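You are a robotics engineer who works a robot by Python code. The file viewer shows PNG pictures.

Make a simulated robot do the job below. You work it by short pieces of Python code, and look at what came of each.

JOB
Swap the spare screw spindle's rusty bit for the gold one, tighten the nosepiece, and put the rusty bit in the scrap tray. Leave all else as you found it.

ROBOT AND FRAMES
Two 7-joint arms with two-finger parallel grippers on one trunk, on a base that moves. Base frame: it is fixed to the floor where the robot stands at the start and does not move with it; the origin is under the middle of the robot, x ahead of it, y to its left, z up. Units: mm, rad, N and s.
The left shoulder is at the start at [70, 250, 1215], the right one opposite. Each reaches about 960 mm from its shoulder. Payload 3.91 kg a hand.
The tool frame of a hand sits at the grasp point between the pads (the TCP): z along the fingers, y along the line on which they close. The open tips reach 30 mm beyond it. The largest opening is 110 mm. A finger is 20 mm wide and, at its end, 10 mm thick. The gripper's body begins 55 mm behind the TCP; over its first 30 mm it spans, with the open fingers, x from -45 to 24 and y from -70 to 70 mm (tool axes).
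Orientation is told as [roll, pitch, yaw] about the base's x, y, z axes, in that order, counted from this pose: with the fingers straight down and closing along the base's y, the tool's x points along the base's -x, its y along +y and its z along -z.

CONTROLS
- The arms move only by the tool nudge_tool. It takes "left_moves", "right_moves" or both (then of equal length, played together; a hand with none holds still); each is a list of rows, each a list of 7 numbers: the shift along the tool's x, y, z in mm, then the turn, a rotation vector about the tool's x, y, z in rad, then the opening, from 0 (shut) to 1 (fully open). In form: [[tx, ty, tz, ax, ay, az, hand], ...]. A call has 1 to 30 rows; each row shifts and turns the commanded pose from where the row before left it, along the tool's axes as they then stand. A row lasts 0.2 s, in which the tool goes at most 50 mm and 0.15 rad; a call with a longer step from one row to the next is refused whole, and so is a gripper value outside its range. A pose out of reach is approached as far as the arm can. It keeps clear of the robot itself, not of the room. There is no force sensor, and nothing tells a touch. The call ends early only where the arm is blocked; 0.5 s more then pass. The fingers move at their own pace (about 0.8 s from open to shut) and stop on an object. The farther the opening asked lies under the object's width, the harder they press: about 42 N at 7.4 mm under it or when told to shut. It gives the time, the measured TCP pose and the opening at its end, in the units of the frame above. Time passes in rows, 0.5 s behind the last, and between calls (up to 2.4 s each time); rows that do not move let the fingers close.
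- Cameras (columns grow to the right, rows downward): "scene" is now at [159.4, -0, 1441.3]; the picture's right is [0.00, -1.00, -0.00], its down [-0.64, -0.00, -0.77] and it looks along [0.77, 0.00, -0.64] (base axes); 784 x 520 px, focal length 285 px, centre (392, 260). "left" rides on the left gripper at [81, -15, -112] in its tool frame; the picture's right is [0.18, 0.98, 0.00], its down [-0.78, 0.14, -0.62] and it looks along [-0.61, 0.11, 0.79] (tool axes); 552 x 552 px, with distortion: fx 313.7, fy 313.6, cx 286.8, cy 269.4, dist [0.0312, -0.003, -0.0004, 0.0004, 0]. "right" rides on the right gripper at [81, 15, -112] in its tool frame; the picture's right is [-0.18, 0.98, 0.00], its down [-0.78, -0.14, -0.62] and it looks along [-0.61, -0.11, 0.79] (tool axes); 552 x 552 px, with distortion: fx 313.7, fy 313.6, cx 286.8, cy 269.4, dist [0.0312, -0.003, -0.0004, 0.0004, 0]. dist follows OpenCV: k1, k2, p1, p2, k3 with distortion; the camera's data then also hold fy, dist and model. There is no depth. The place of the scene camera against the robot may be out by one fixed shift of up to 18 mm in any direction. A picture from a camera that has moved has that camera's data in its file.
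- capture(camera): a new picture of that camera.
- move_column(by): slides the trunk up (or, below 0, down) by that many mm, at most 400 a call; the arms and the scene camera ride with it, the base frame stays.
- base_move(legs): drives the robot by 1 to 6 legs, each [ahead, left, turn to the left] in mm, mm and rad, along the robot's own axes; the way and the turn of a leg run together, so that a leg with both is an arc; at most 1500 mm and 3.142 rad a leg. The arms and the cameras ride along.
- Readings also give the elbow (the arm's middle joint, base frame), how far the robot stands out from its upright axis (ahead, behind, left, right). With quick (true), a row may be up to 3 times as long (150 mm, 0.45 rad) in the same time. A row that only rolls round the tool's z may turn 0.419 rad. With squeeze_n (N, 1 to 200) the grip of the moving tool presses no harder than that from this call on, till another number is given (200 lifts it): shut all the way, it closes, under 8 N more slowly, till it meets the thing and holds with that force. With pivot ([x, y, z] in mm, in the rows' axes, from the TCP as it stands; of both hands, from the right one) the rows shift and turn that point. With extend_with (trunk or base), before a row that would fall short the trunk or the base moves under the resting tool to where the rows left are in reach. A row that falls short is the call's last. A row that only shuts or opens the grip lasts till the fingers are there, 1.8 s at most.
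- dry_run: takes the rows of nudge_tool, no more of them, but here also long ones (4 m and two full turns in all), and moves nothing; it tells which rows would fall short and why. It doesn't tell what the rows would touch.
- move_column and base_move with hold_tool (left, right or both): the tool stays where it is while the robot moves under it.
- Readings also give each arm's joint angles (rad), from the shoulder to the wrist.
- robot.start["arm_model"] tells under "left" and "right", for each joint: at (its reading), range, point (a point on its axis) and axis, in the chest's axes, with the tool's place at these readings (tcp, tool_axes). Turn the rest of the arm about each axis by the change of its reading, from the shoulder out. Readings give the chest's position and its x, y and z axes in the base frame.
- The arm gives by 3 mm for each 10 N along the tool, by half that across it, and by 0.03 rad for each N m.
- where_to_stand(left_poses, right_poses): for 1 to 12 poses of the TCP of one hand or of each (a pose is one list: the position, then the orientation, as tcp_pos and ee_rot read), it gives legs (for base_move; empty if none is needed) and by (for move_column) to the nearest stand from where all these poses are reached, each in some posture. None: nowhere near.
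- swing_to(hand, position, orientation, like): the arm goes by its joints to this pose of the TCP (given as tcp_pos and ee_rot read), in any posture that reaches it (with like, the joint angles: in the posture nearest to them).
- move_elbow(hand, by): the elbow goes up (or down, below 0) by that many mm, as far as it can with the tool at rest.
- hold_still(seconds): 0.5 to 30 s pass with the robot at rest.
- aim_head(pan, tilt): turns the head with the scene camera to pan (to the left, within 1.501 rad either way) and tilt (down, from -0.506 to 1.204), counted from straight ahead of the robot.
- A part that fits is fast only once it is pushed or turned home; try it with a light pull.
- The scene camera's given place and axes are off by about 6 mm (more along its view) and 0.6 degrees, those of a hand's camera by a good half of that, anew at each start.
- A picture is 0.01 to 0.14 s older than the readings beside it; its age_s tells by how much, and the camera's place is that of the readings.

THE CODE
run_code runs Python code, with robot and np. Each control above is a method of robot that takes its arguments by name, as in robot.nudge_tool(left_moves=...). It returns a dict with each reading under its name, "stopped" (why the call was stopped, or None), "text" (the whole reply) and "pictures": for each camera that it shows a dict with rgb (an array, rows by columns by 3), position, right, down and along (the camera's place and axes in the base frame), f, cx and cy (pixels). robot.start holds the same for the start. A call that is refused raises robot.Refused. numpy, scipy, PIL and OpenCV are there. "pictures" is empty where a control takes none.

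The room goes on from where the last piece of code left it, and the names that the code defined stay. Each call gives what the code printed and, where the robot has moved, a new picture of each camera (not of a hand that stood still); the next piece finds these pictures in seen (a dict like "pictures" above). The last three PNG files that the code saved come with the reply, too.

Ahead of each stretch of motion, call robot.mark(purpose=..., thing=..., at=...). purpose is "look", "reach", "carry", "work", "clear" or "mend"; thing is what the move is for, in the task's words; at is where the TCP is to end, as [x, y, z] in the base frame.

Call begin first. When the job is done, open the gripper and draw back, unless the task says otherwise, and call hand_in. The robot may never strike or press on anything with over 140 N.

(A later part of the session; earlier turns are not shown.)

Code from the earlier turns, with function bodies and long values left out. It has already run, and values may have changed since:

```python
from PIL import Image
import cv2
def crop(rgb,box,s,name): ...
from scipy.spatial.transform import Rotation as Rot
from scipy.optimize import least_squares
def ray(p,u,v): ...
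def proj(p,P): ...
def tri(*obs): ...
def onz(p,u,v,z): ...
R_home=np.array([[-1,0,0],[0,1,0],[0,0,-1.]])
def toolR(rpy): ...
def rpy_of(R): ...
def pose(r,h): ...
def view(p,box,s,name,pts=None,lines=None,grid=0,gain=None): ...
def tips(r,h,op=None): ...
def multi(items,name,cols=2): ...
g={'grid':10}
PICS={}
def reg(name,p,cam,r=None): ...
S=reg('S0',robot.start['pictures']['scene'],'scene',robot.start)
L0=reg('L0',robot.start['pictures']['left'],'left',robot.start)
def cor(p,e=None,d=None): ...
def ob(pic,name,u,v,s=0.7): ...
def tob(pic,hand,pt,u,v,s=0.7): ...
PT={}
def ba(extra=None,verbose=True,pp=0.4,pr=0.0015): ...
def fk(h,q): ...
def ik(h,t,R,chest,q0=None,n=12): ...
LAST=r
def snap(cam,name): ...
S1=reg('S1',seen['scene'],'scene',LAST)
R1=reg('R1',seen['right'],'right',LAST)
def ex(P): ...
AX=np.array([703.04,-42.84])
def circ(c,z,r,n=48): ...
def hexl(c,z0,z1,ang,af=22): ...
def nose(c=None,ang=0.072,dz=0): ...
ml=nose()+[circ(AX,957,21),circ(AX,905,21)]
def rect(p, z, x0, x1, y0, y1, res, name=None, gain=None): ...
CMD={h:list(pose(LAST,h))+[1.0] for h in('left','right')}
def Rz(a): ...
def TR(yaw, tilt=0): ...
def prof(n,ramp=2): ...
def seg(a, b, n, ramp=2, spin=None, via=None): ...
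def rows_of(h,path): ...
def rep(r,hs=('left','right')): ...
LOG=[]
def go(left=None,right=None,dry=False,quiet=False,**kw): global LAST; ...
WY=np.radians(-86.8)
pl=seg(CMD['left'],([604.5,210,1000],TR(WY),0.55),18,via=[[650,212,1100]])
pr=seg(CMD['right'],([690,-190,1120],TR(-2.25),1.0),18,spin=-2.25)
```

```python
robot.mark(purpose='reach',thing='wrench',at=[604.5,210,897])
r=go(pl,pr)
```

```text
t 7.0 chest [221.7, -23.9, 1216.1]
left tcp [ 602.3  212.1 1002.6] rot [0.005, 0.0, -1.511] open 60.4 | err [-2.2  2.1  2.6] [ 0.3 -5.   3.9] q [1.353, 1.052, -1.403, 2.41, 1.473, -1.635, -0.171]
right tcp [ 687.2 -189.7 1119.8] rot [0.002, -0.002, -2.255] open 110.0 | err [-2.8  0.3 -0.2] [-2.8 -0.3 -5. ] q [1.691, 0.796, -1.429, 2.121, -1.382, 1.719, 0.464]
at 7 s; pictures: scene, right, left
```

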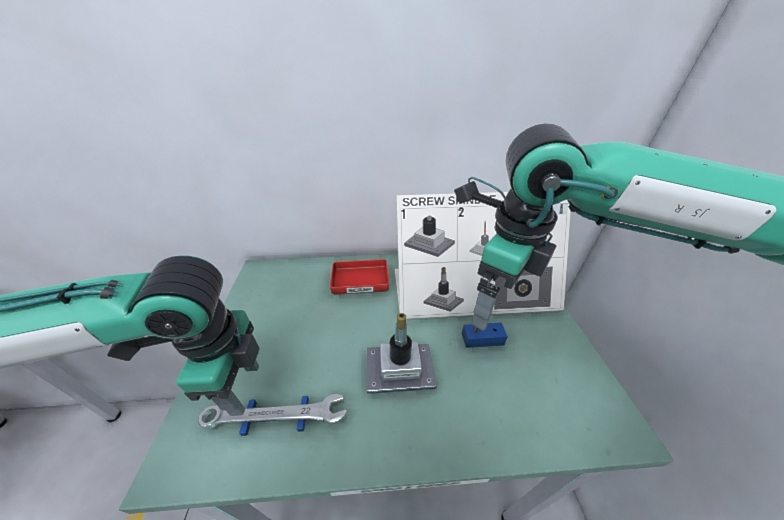

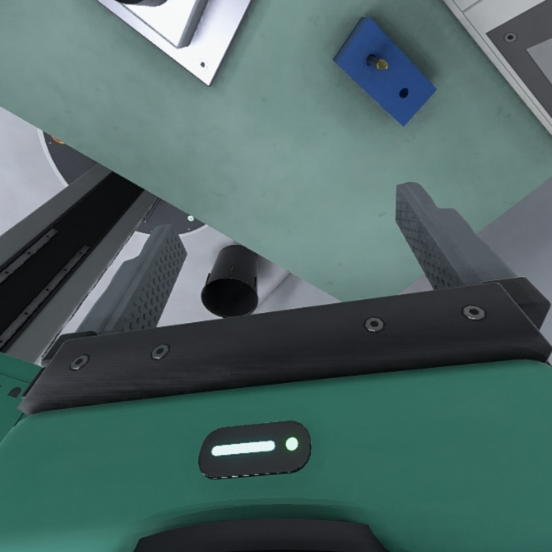

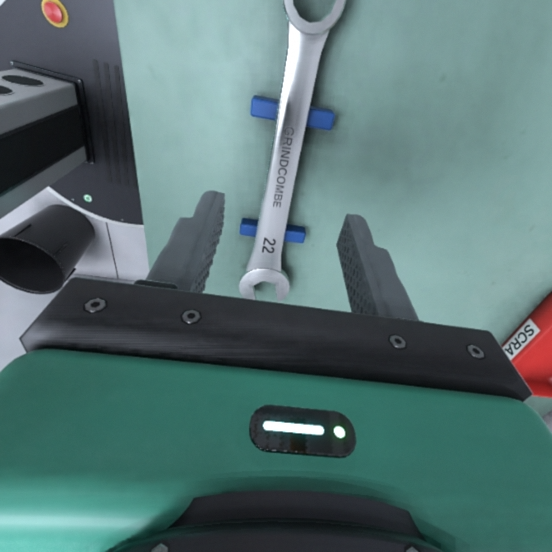

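```python
def keep(i):
    out=[]
    for cam,l in(('scene','S'),('left','L'),('right','R')):
        if cam in seen: out.append(reg(f'{l}{i}',seen[cam],cam,LAST))
        else: out.append(None)
    return out
S2,L2,R2=keep(2)
for n,h in(('L2','left'),('R2','right')):
    p=PICS[n];t,R=pose(p['r'],h);print(n,R.T@(p['position']-t),(R.T@p['along']*1000),(R.T@p['right']*1000))
print(S2['position'],S1['position'],S0['position'] if 'S0' in dir() else S['position'])
Image.fromarray(np.vstack([rect(cor(L2),879,565,655,45,335,0.2),rect(cor(L2),870,565,655,45,335,0.2)])).save('b.png')
view(R2,(325,8,445,132),9,'a.png',grid=10,pts=[PT[n] for n in('hNL','hNR','hFL','hFR','hole2','gtip','gbase','hNLb')]) if False else view(cor(R2),(325,8,445,132),9,'a.png',grid=10,pts=[PT[n] for n in('hNL','hNR','hFL','hFR','hole2','gtip','gbase','hNLb')])
view(cor(L2),(225,85,345,305),5,'c.png',grid=10,pts=[PT[n] for n in('22','blf','bln','brf','brn')])
```

```text
L2 [  80.56  -13.05 -112.77] [-604.26  111.25  788.97] [180.25 983.55  -0.68]
R2 [  78.89   14.16 -113.63] [-604.71 -109.84  788.89] [-177.2   984.23    1.22]
[ 376.8  -21.9 1442. ] [ 378.7  -22.7 1441.1] [ 159.4   -0.  1441.3]
at 7 s; pictures: b.png, a.png, c.png
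```

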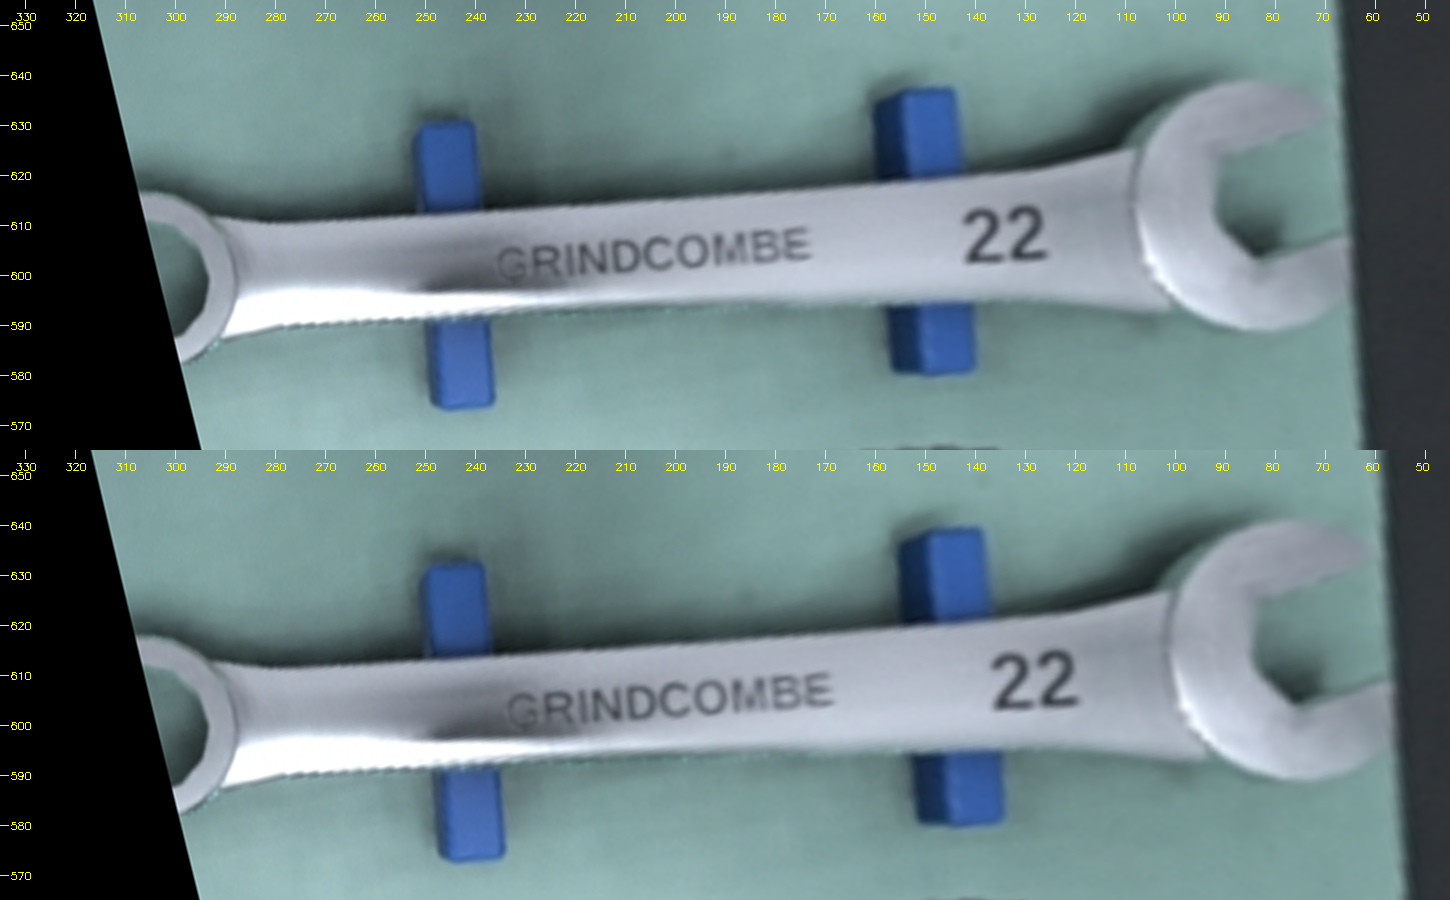

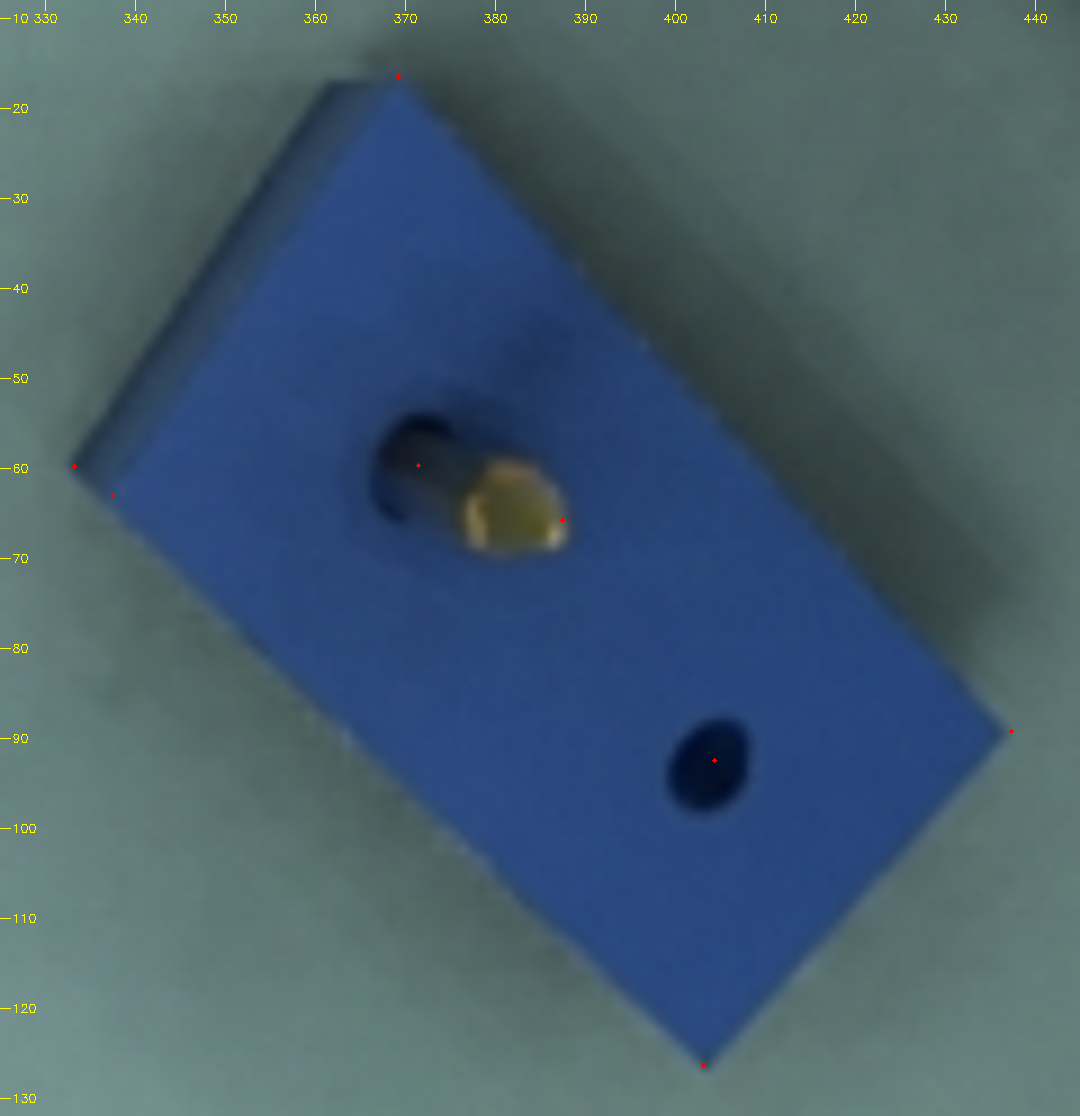

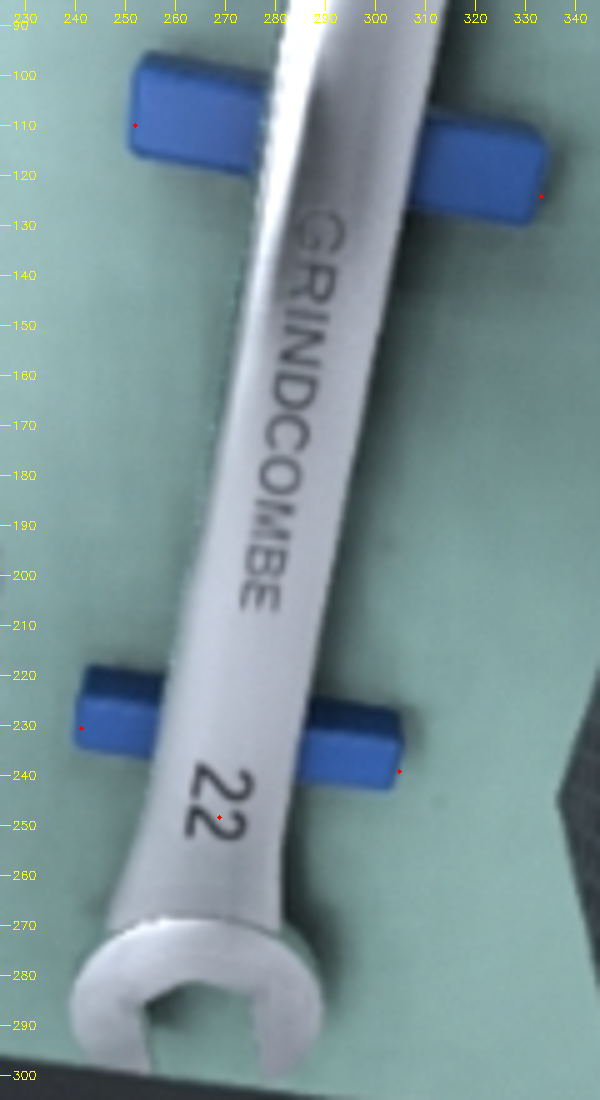

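```python
CMD['left'][0]=np.array([603.3,211.8,1002.5])
WG=np.array([604.1,210,897.])
pl=seg(CMD['left'],(WG,TR(WY),0.33),6)+[(WG,TR(WY),0.0)]
r=go(pl)
```

```text
t 9.1 chest [221.8, -24.0, 1216.2]
left tcp [605.4 209.3 897. ] rot [-0.002, -0.001, -1.514] open 21.9 | err [ 1.3 -0.7  0. ] [-1.1  1.9  0.9] q [1.148, 1.028, -1.525, 2.33, 1.192, -1.492, -0.211]
at 9 s; pictures: scene, left
```

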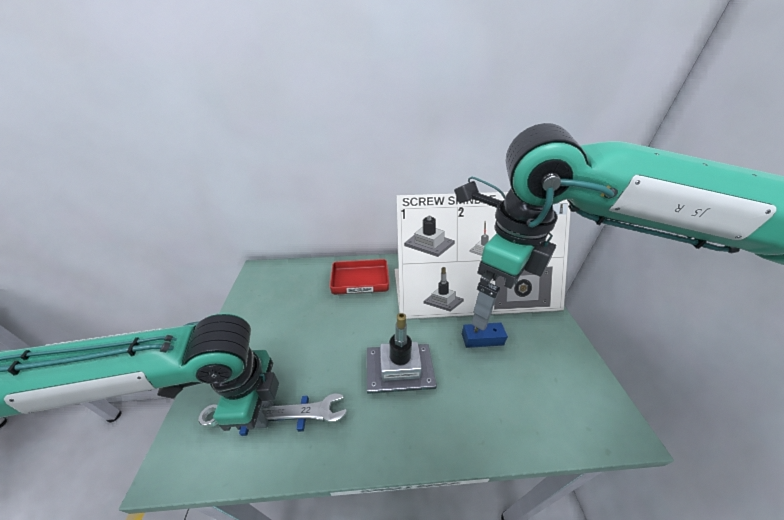

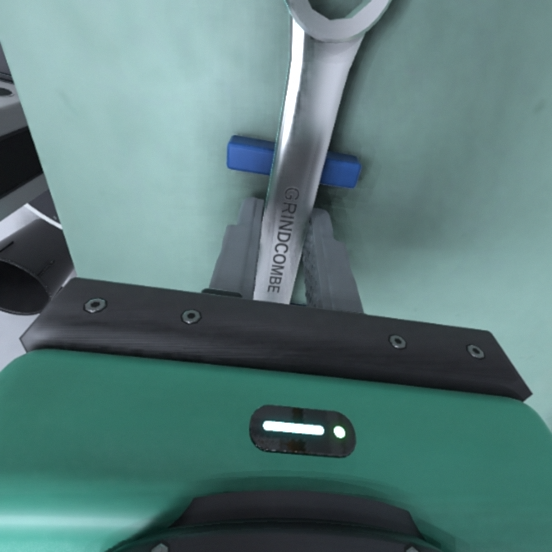

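```python
S3,L3,_=keep(3)
JAW=np.array([-130,4.4,22.5])   # hex centre in the seated jaw, tool frame
HEXA=0.072
def wpose(jdir,back=0,z=966.5,side=0,c=None):
    # jdir: direction in which the jaw opens (base), back: mm short of seated
    c=AX if c is None else c
    R=TR(jdir-np.radians(15));d=np.array([np.cos(jdir),np.sin(jdir),0]);n=np.array([-d[1],d[0],0])
    return (np.array([c[0],c[1],z])-back*d+side*n-R@JAW,R,0.0)
JD=HEXA-np.pi/3
b=wpose(JD,36,969);print(b[0],rpy_of(b[1]))
up=(WG+[0,0,22],TR(WY),0.0)
pl=seg(CMD['left'],up,2,ramp=1)+seg(up,b,16,via=[WG+[0,0,100],b[0]+[-20,30,5]])
CMD['right'][0]=np.array([688.0,-189.7,1120.3])
Ro=TR(-4.45,0.436);to=np.array([AX[0],AX[1],966])-Ro@np.array([0,0,112])
pr=seg(CMD['right'],(to,Ro,1.0),18,spin=-2.2,via=[[720,-130,1125]],ramp=1)
print(to);go(pl,pr,dry=True)
```

```text
[636.09 108.34 991.5 ] [ 0.    0.   -1.24]
[ 715.31  -88.52 1067.52]
left_moves 18 max step 13.6 0.02
right_moves 18 max step 8.1 0.132
every row is in reach
at 9 s; pictures: scene
```

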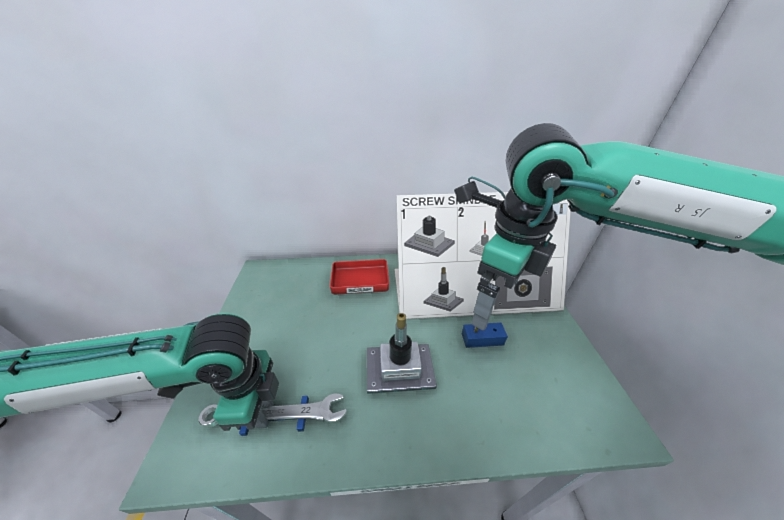

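```python
def handpts(h,t,R,o):
    w=o*55;P=[]
    for sg in(-1,1):
        for x in(-10,0,10):
            for z,th in((30,10),(15,10),(0,18),(-25,22),(-55,25)):
                P+=[(x,sg*w,z),(x,sg*(w+th),z)]
    for x in(-45,-10,24):
        for y in(-75,-35,0,35,75):
            for z in(-55,-85,-115): P.append((x,y,z))
    cy=-15 if h=='left' else 15
    for x in(60,110):
        for y in(-25,25):
            for z in(-95,-140): P.append((x,cy+y,z))
    return t+np.array(P,float)@R.T
def dcyl(P,c,r,ztop):
    d=np.maximum(np.hypot(P[:,0]-c[0],P[:,1]-c[1])-r,0);return np.hypot(d,np.maximum(P[:,2]-ztop,0)).min()
cl=min(dcyl(handpts('right',*p),AX,10,1036) for p in pr);print('clear',cl)
assert cl>12
robot.mark(purpose='carry',thing='wrench',at=[float(x) for x in wpose(JD)[0]])
r=go(pl,pr)
```

```text
clear 42.55278998741647
t 13.1 chest [223.2, -24.5, 1217.5]
left tcp [636.7 106.4 990.5] rot [0.001, 0.004, -1.236] open 21.9 | err [ 0.61 -1.94 -1.  ] [4.1 0.4 1. ] q [1.335, 0.705, -1.424, 2.255, 1.424, -1.681, 0.284]
right tcp [ 714.6  -89.9 1069.4] rot [-0.002, -0.437, 1.83] open 110.0 | err [-0.71 -1.38  1.88] [ 1.4 -1.5 -4. ] q [1.642, 0.71, -1.585, 1.986, -1.276, 1.206, 2.553]
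at 13 s; pictures: scene, right, left
```

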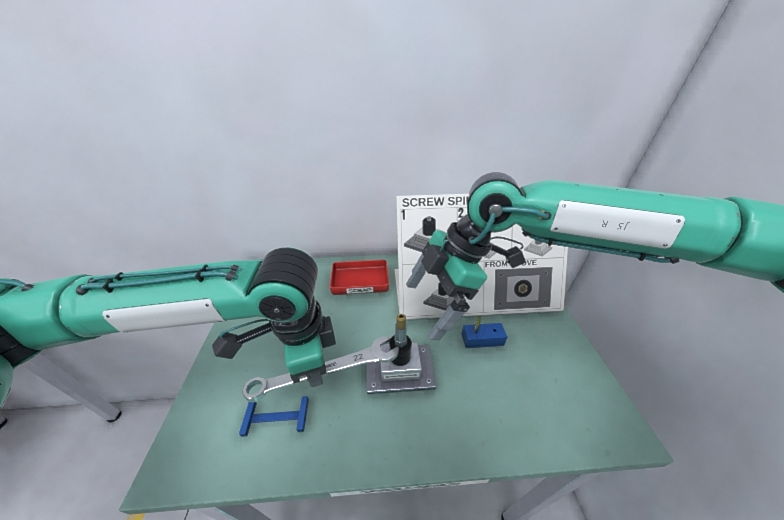

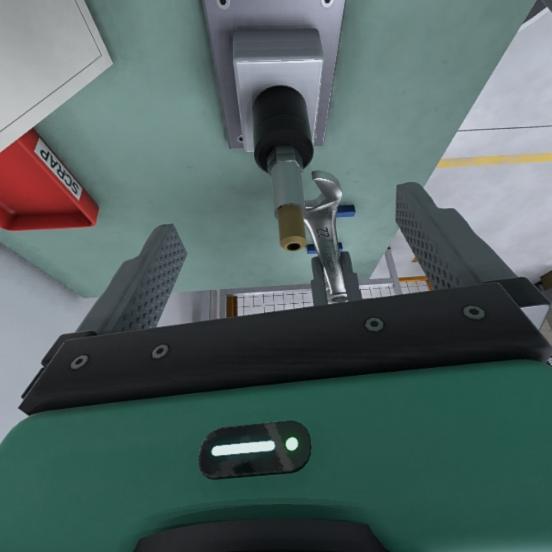

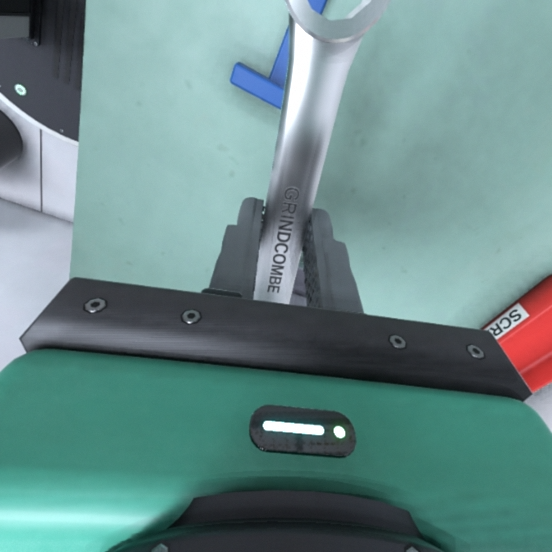

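```python
S4,L4,R4=keep(4)
# jaw outline in jaw frame (u along opening, v to its left), from the rectified start picture
J0=np.array([615.8,79.2]);a0=np.radians(-71.8);U0=np.array([np.cos(a0),np.sin(a0)]);V0=np.array([-U0[1],U0[0]])
def fromrect(i,j): return np.array([655-j*0.2,335-i*0.2])
outl=[(1342,113),(1230,155),(1222,222),(1268,257),(1384,221),(1386,245),(1368,283),(1325,315),(1275,326),(1225,318),(1185,293),(1155,255),(1141,200),(1150,145),(1185,105),(1230,81),(1275,76),(1320,90),(1342,113)]
JO=np.array([[(fromrect(*q)-J0)@U0,(fromrect(*q)-J0)@V0] for q in outl]);print(JO[:5])
def jawl(c,jdir,ztop,th=10):
    d=np.array([np.cos(jdir),np.sin(jdir)]);n=np.array([-d[1],d[0]])
    P=np.array([[*(np.array(c[:2])+u*d+v*n),ztop] for u,v in JO])
    return [P,P[:6]-[0,0,th]]
def jaw_now(r=None):
    t,R=pose(LAST if r is None else r,'left');c=t+R@JAW;d=R@np.array([-1,0,0]);return c,np.arctan2(d[1],d[0])+np.radians(15)
c,jd=jaw_now();print(c,np.degrees(jd))
def nose(c=None,ang=0.072,dz=0):
    c=AX if c is None else c
    return hexl(c,959.5+dz,973+dz,ang)+[circ(c,1010+dz,10),circ(c,1033+dz,8),circ(c,1036+dz,4)]
ml=nose()+jawl(c,jd,c[2]+5)
view(cor(R4),(245,120,355,260),8,'a.png',lines=ml,gain=0.7,grid=10)
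view(cor(R4),(245,120,355,260),8,'b.png',gain=0.7,grid=10)
multi([(cor(S4),(362,308,420,372),13,dict(lines=ml,gain=0.7)),(cor(S4),(362,308,420,372),13,dict(gain=0.7,grid=10))],'c.png')
```

```text
[[ 17.15  11.83]
 [ -6.75  10.85]
 [-12.45  -1.38]
 [ -5.9  -10.9 ]
 [ 18.39 -11.31]]
[683.56 -14.84 967.48] -55.81758347816975
at 13 s; pictures: a.png, b.png, c.png
```

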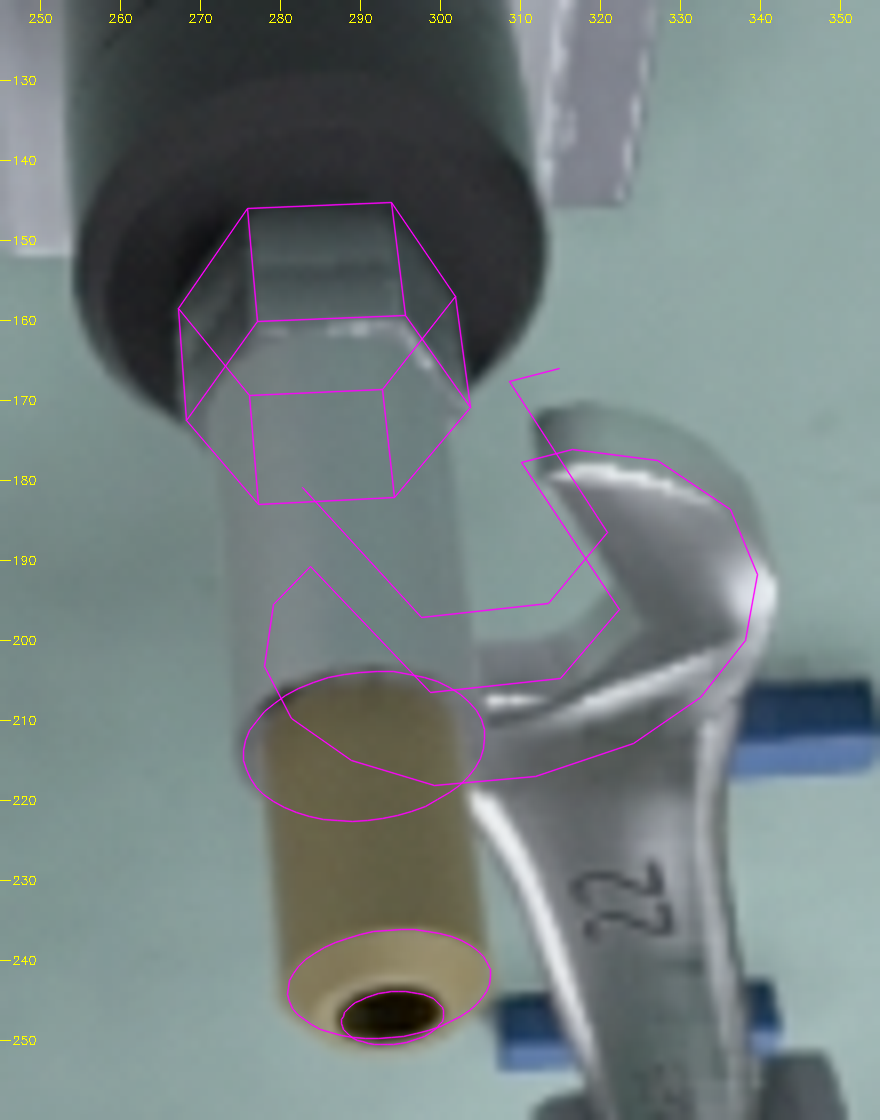

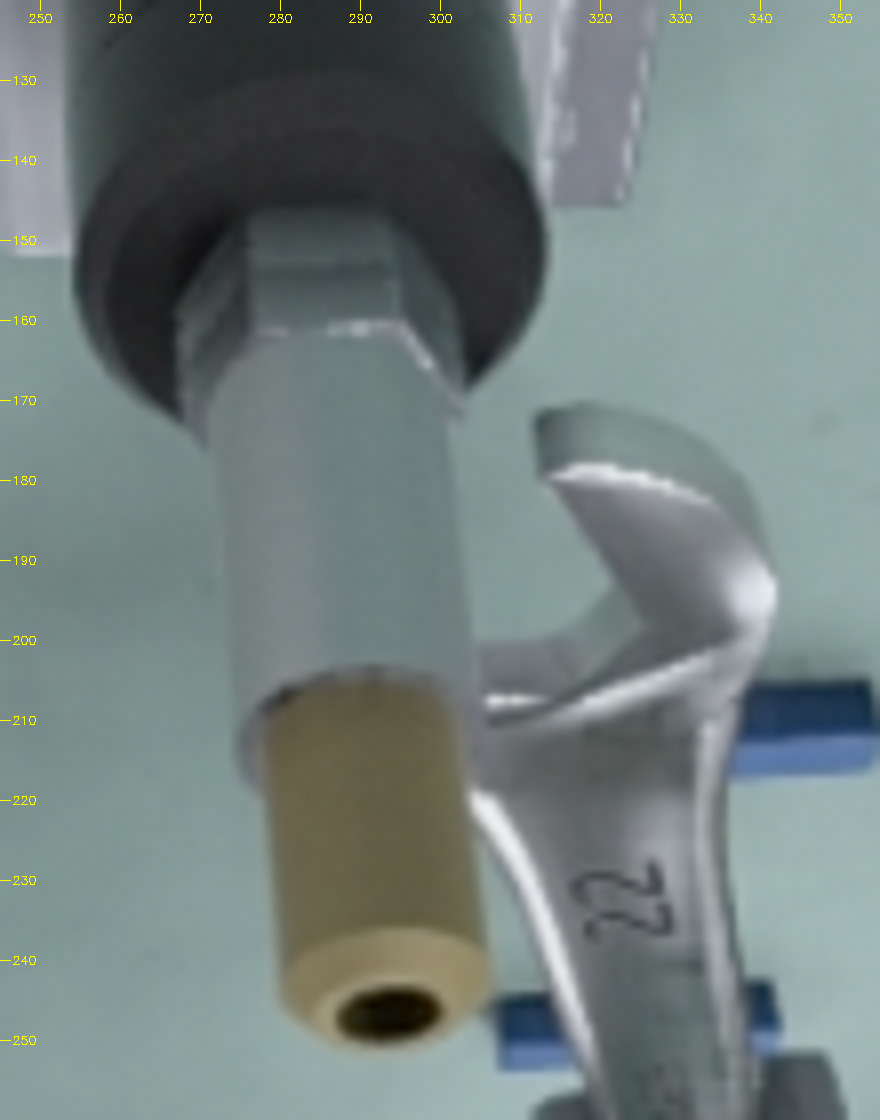

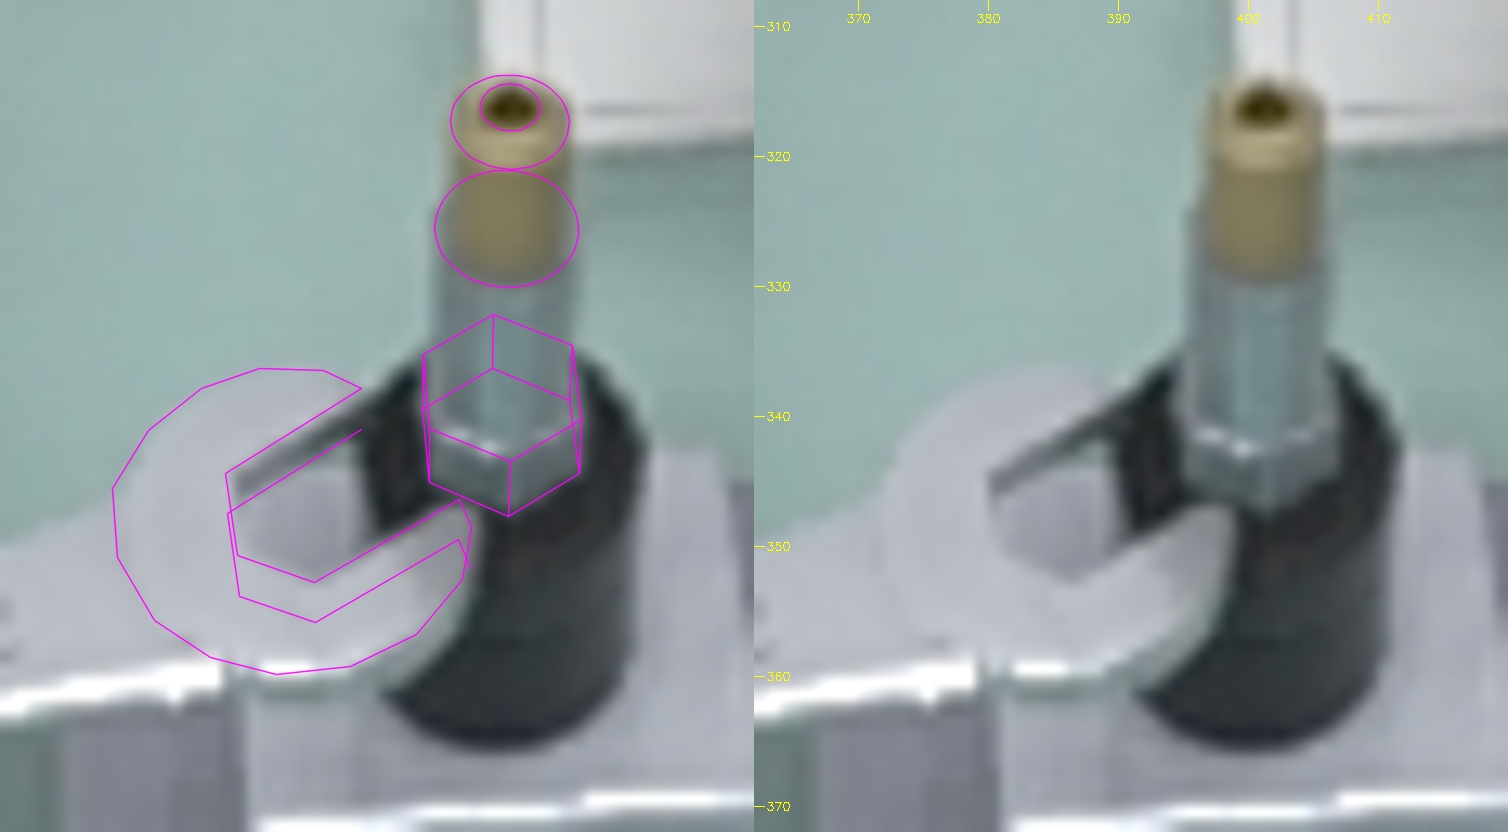

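```python
def fitjaw(obs,c0,jd0,zt0):
    def f(x):
        P=jawl(x[:2],x[3],x[2],x[4]);out=[]
        for p,i,lev,u,v,s in obs: out+=list((proj(p,P[lev][i])[0]-(u,v))/s)
        return np.array(out+[(x[3]-jd0)/0.015,(x[4]-9)/2,(x[2]-zt0)/3])
    s=least_squares(f,[c0[0],c0[1],zt0,jd0,9]);x=s.x
    d=np.array([np.cos(x[3]),np.sin(x[3])]);n=np.array([-d[1],d[0]])
    print('jaw',x[:3],'dir',np.degrees(x[3]),'th',x[4],'back',(AX-x[:2])@d,'side',(x[:2]-AX)@n,'res',s.fun.round(1));return x
R4c=cor(R4);S4c=cor(S4)
x=fitjaw([(R4c,4,0,313.0,179.7,.7),(R4c,4,1,311.7,171.3,.7),(R4c,3,0,325,198.7,.7),(R4c,2,0,316,207.8,1.2),(S4c,4,0,397.3,346.8,.6),(S4c,3,0,386.3,353,.5),(S4c,1,0,380,344.8,.5),(S4c,0,0,389.8,338.3,.6)],c,jd,c[2]+5)
ml=nose()+jawl(x[:2],x[3],x[2],x[4])
multi([(R4c,(260,140,350,230),9,dict(lines=ml,gain=0.7)),(S4c,(367,325,412,370),18,dict(lines=ml,gain=0.7))],'a.png')
multi([(L3,(235,0,400,305),4,g),(L4,(235,0,400,305),4,g)],'b.png')
```

```text
jaw [681.77 -15.03 974.74] dir -56.15846875201022 th 8.50277621004411 back 34.94306899231333 side -2.177474258091857 res [ 0.1  0.3  0.  -0.1  0.  -0.7  1.1 -0.8  0.2 -0.4 -0.3 -0.1 -1.3 -0.7  0.2 -0.5 -0.4 -0.2  0.8]
at 13 s; pictures: a.png, b.png
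```

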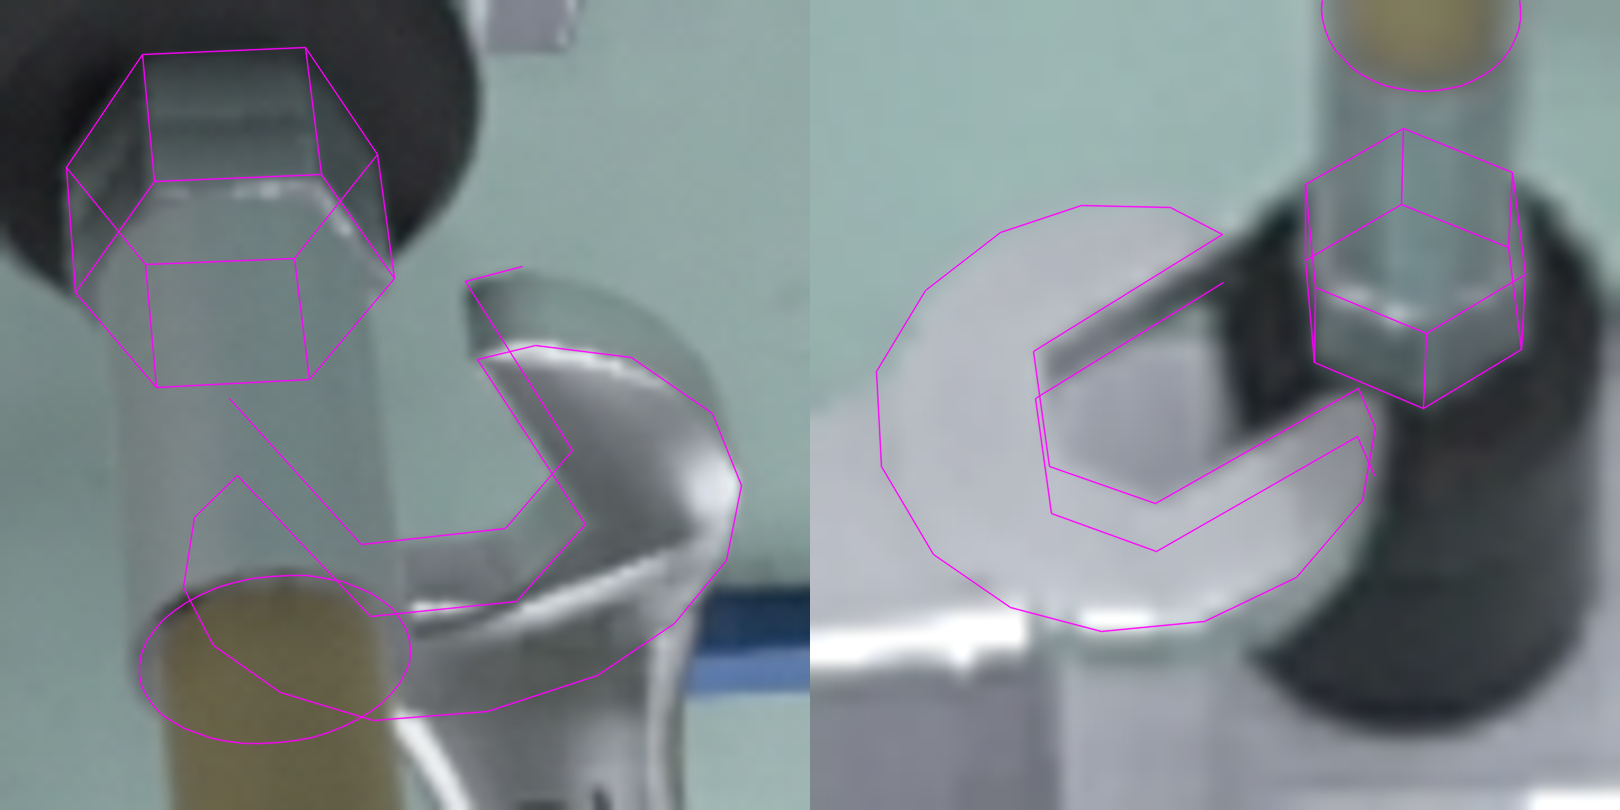

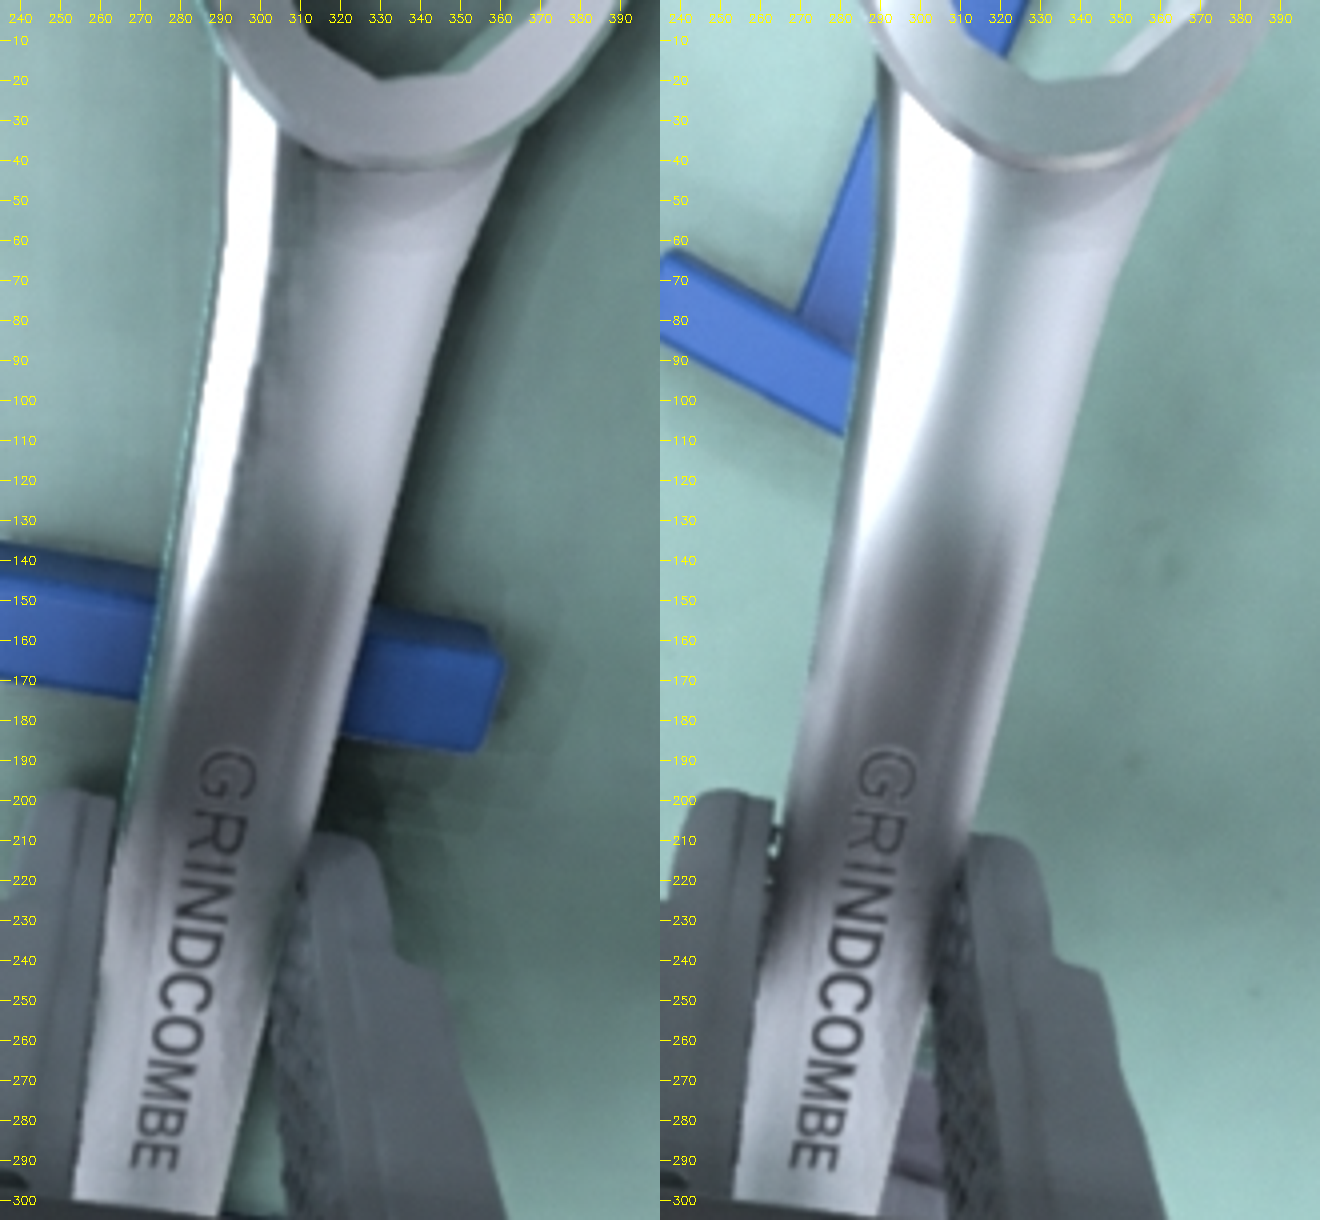

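```python
# rebase my bookkeeping on the measured jaw
JAW=np.array([-130.4,2.9,20.5])
c_meas=np.array([x[0],x[1],x[2]-4.25]);CMD['left'][0]=c_meas-CMD['left'][1]@JAW;print(CMD['left'][0])
robot.mark(purpose='work',thing='nosepiece',at=[float(v) for v in wpose(JD)[0]])
r=go(seg(CMD['left'],wpose(JD,25.5,966.5,0.1),3,ramp=1))
R5=snap('right','R5');S5=snap('scene','S5')
ml=nose()+jawl(AX-25.5*np.array([np.cos(JD),np.sin(JD)]),JD,970.75,8.5)
multi([(cor(R5),(260,130,350,220),9,dict(lines=ml,gain=0.7)),(cor(S5),(372,325,417,370),18,dict(lines=ml,gain=0.7)),(cor(R5),(260,130,350,220),9,dict(grid=10,gain=0.7)),(cor(S5),(372,325,417,370),18,dict(grid=10,gain=0.7))],'a.png')
```

```text
[636.31 107.22 990.99]
t 14.0 chest [223.2, -24.6, 1217.5]
left tcp [643.6 100.  985.5] rot [-0.001, 0.003, -1.238] open 21.9 | err [ 0.25 -0.58 -1.5 ] [ 2.5  1.9 -1. ] q [1.33, 0.684, -1.431, 2.227, 1.412, -1.676, 0.276]
at 14 s; pictures: scene, left, a.png
```

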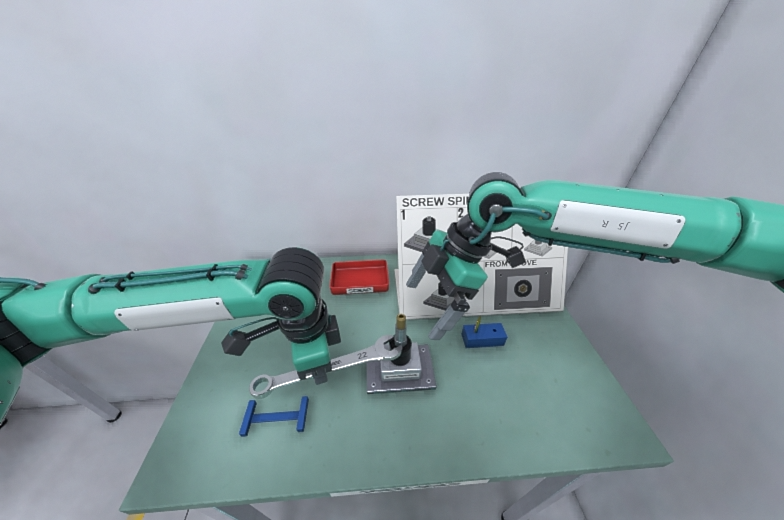

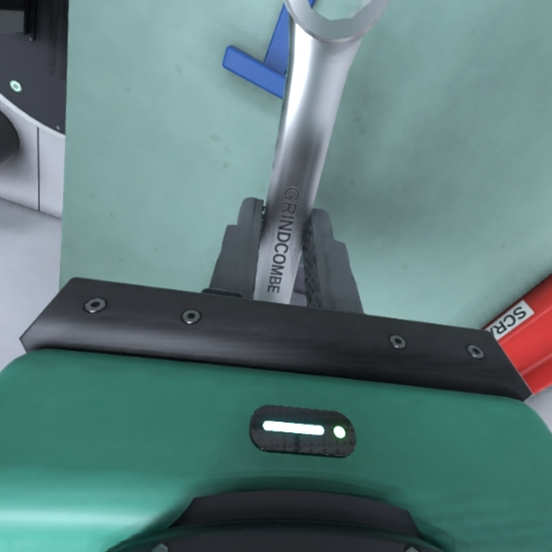

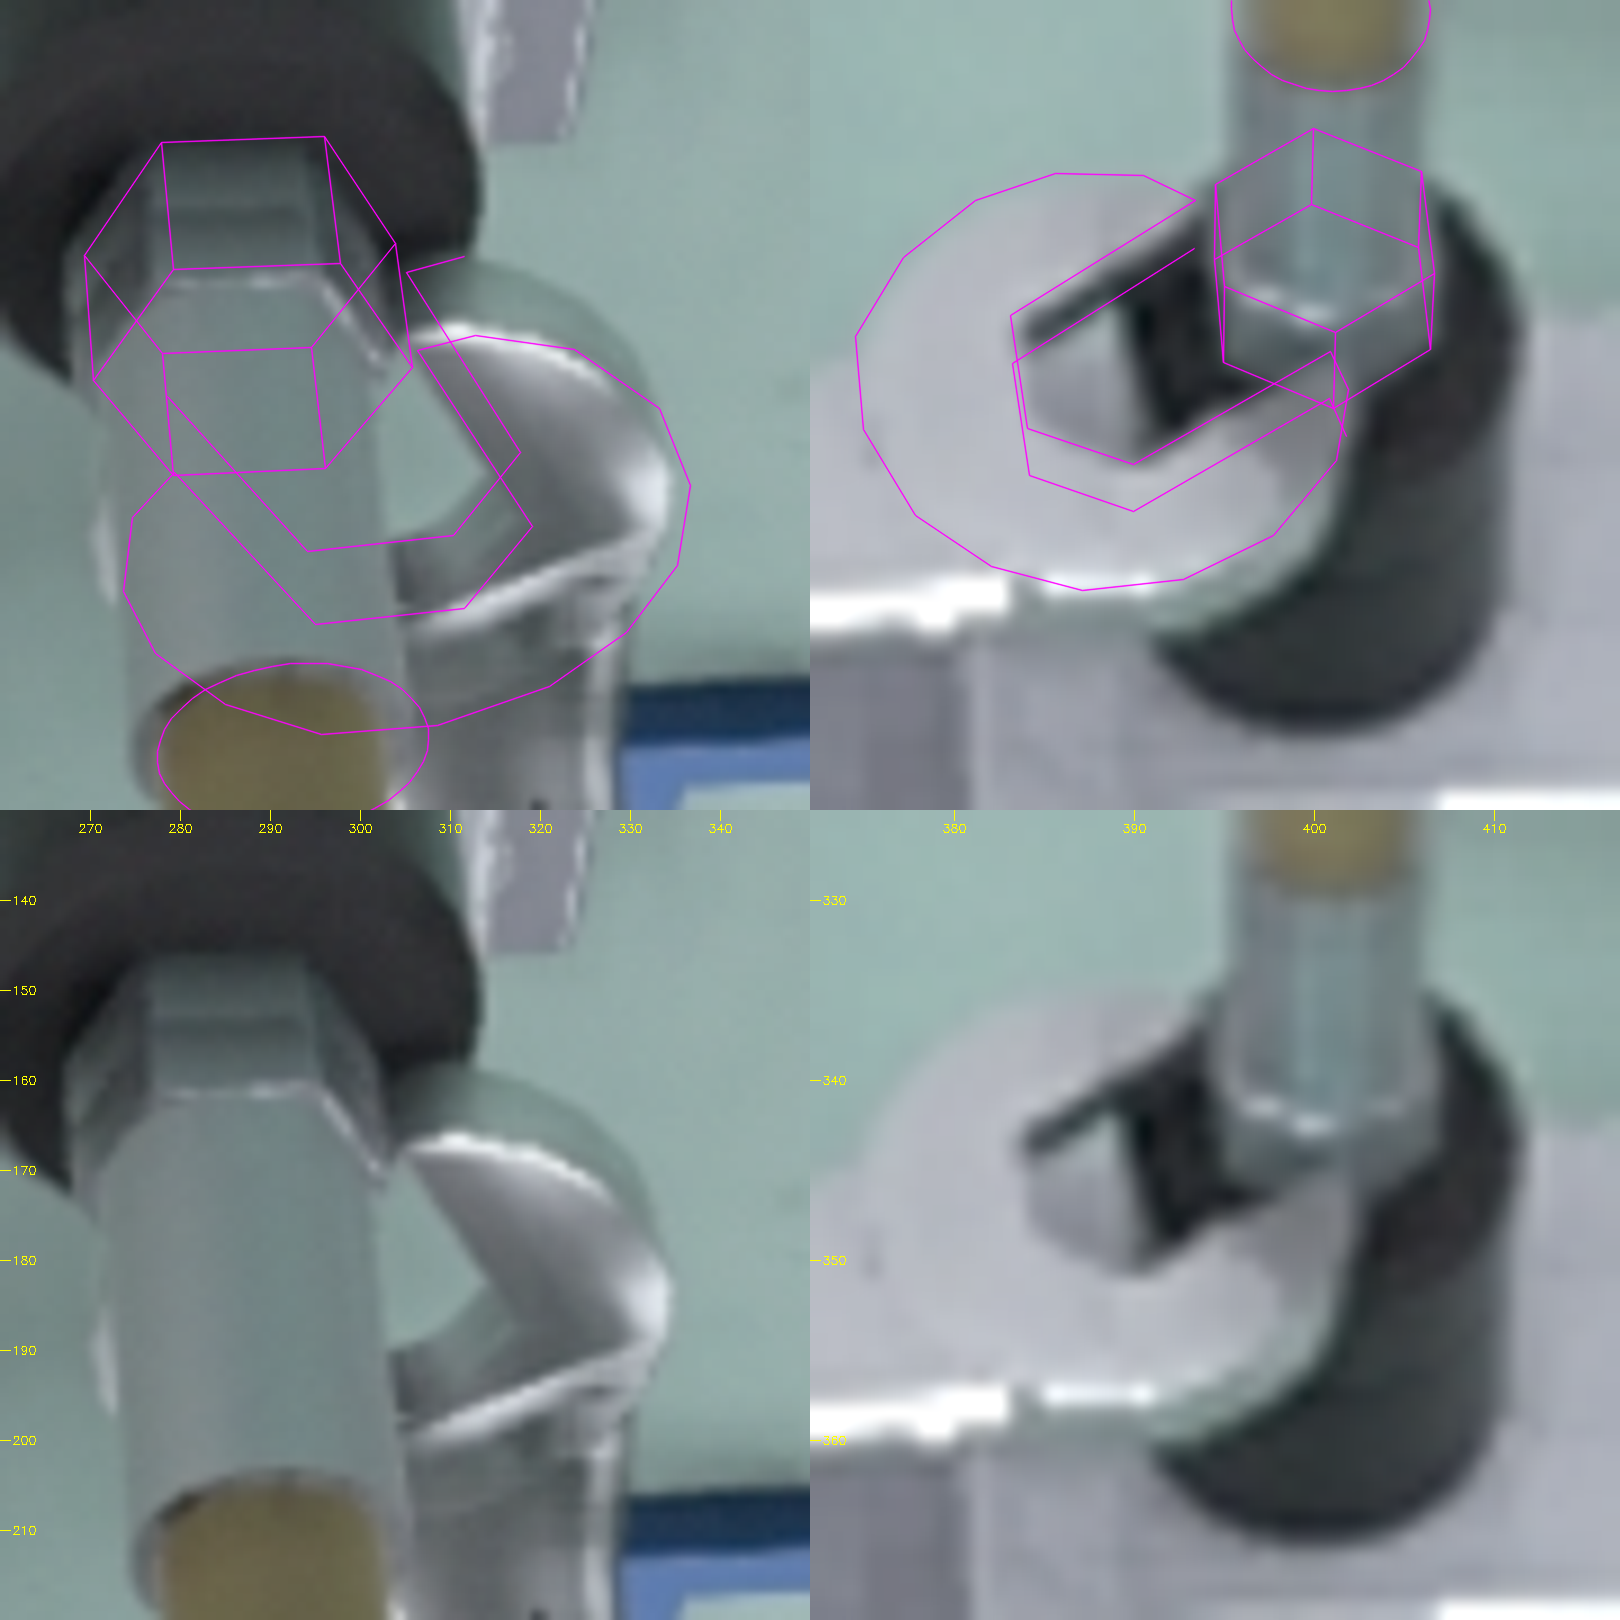

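```python
r=go(seg(CMD['left'],wpose(JD,0.8,966.8,0.1),5,ramp=1))
def with_rgb(p,rgb): q=dict(p);q['rgb']=rgb;return q
RO=dict(R4c);RO['cx']=R4c['cx']-0.3;RO['cy']=R4c['cy']+0.2
def look(ml,name='a.png',box=(250,120,340,210),sbox=(377,322,422,367)):
    a=with_rgb(RO,robot.capture(camera='right')['pictures']['right']['rgb']);b=with_rgb(S4c,robot.capture(camera='scene')['pictures']['scene']['rgb'])
    multi([(a,box,8,dict(lines=ml,gain=0.7)),(b,sbox,16,dict(lines=ml,gain=0.7)),(a,box,8,dict(grid=10,gain=0.7)),(b,sbox,16,dict(grid=10,gain=0.7))],name)
    return a,b
def dirv(a): return np.array([np.cos(a),np.sin(a)])
_=look(nose()+jawl(AX-0.8*dirv(JD),JD,970.75,8.5))
```

```text
t 15.4 chest [221.9, -21.5, 1216.9]
left tcp [655.2  83.9 985.7] rot [0.001, 0.012, -1.239] open 21.9 | err [-2.01  3.77 -1.6 ] [11.7  3.  -2. ] q [1.337, 0.621, -1.435, 2.169, 1.41, -1.689, 0.278]
at 15 s; pictures: scene, left, a.png
```

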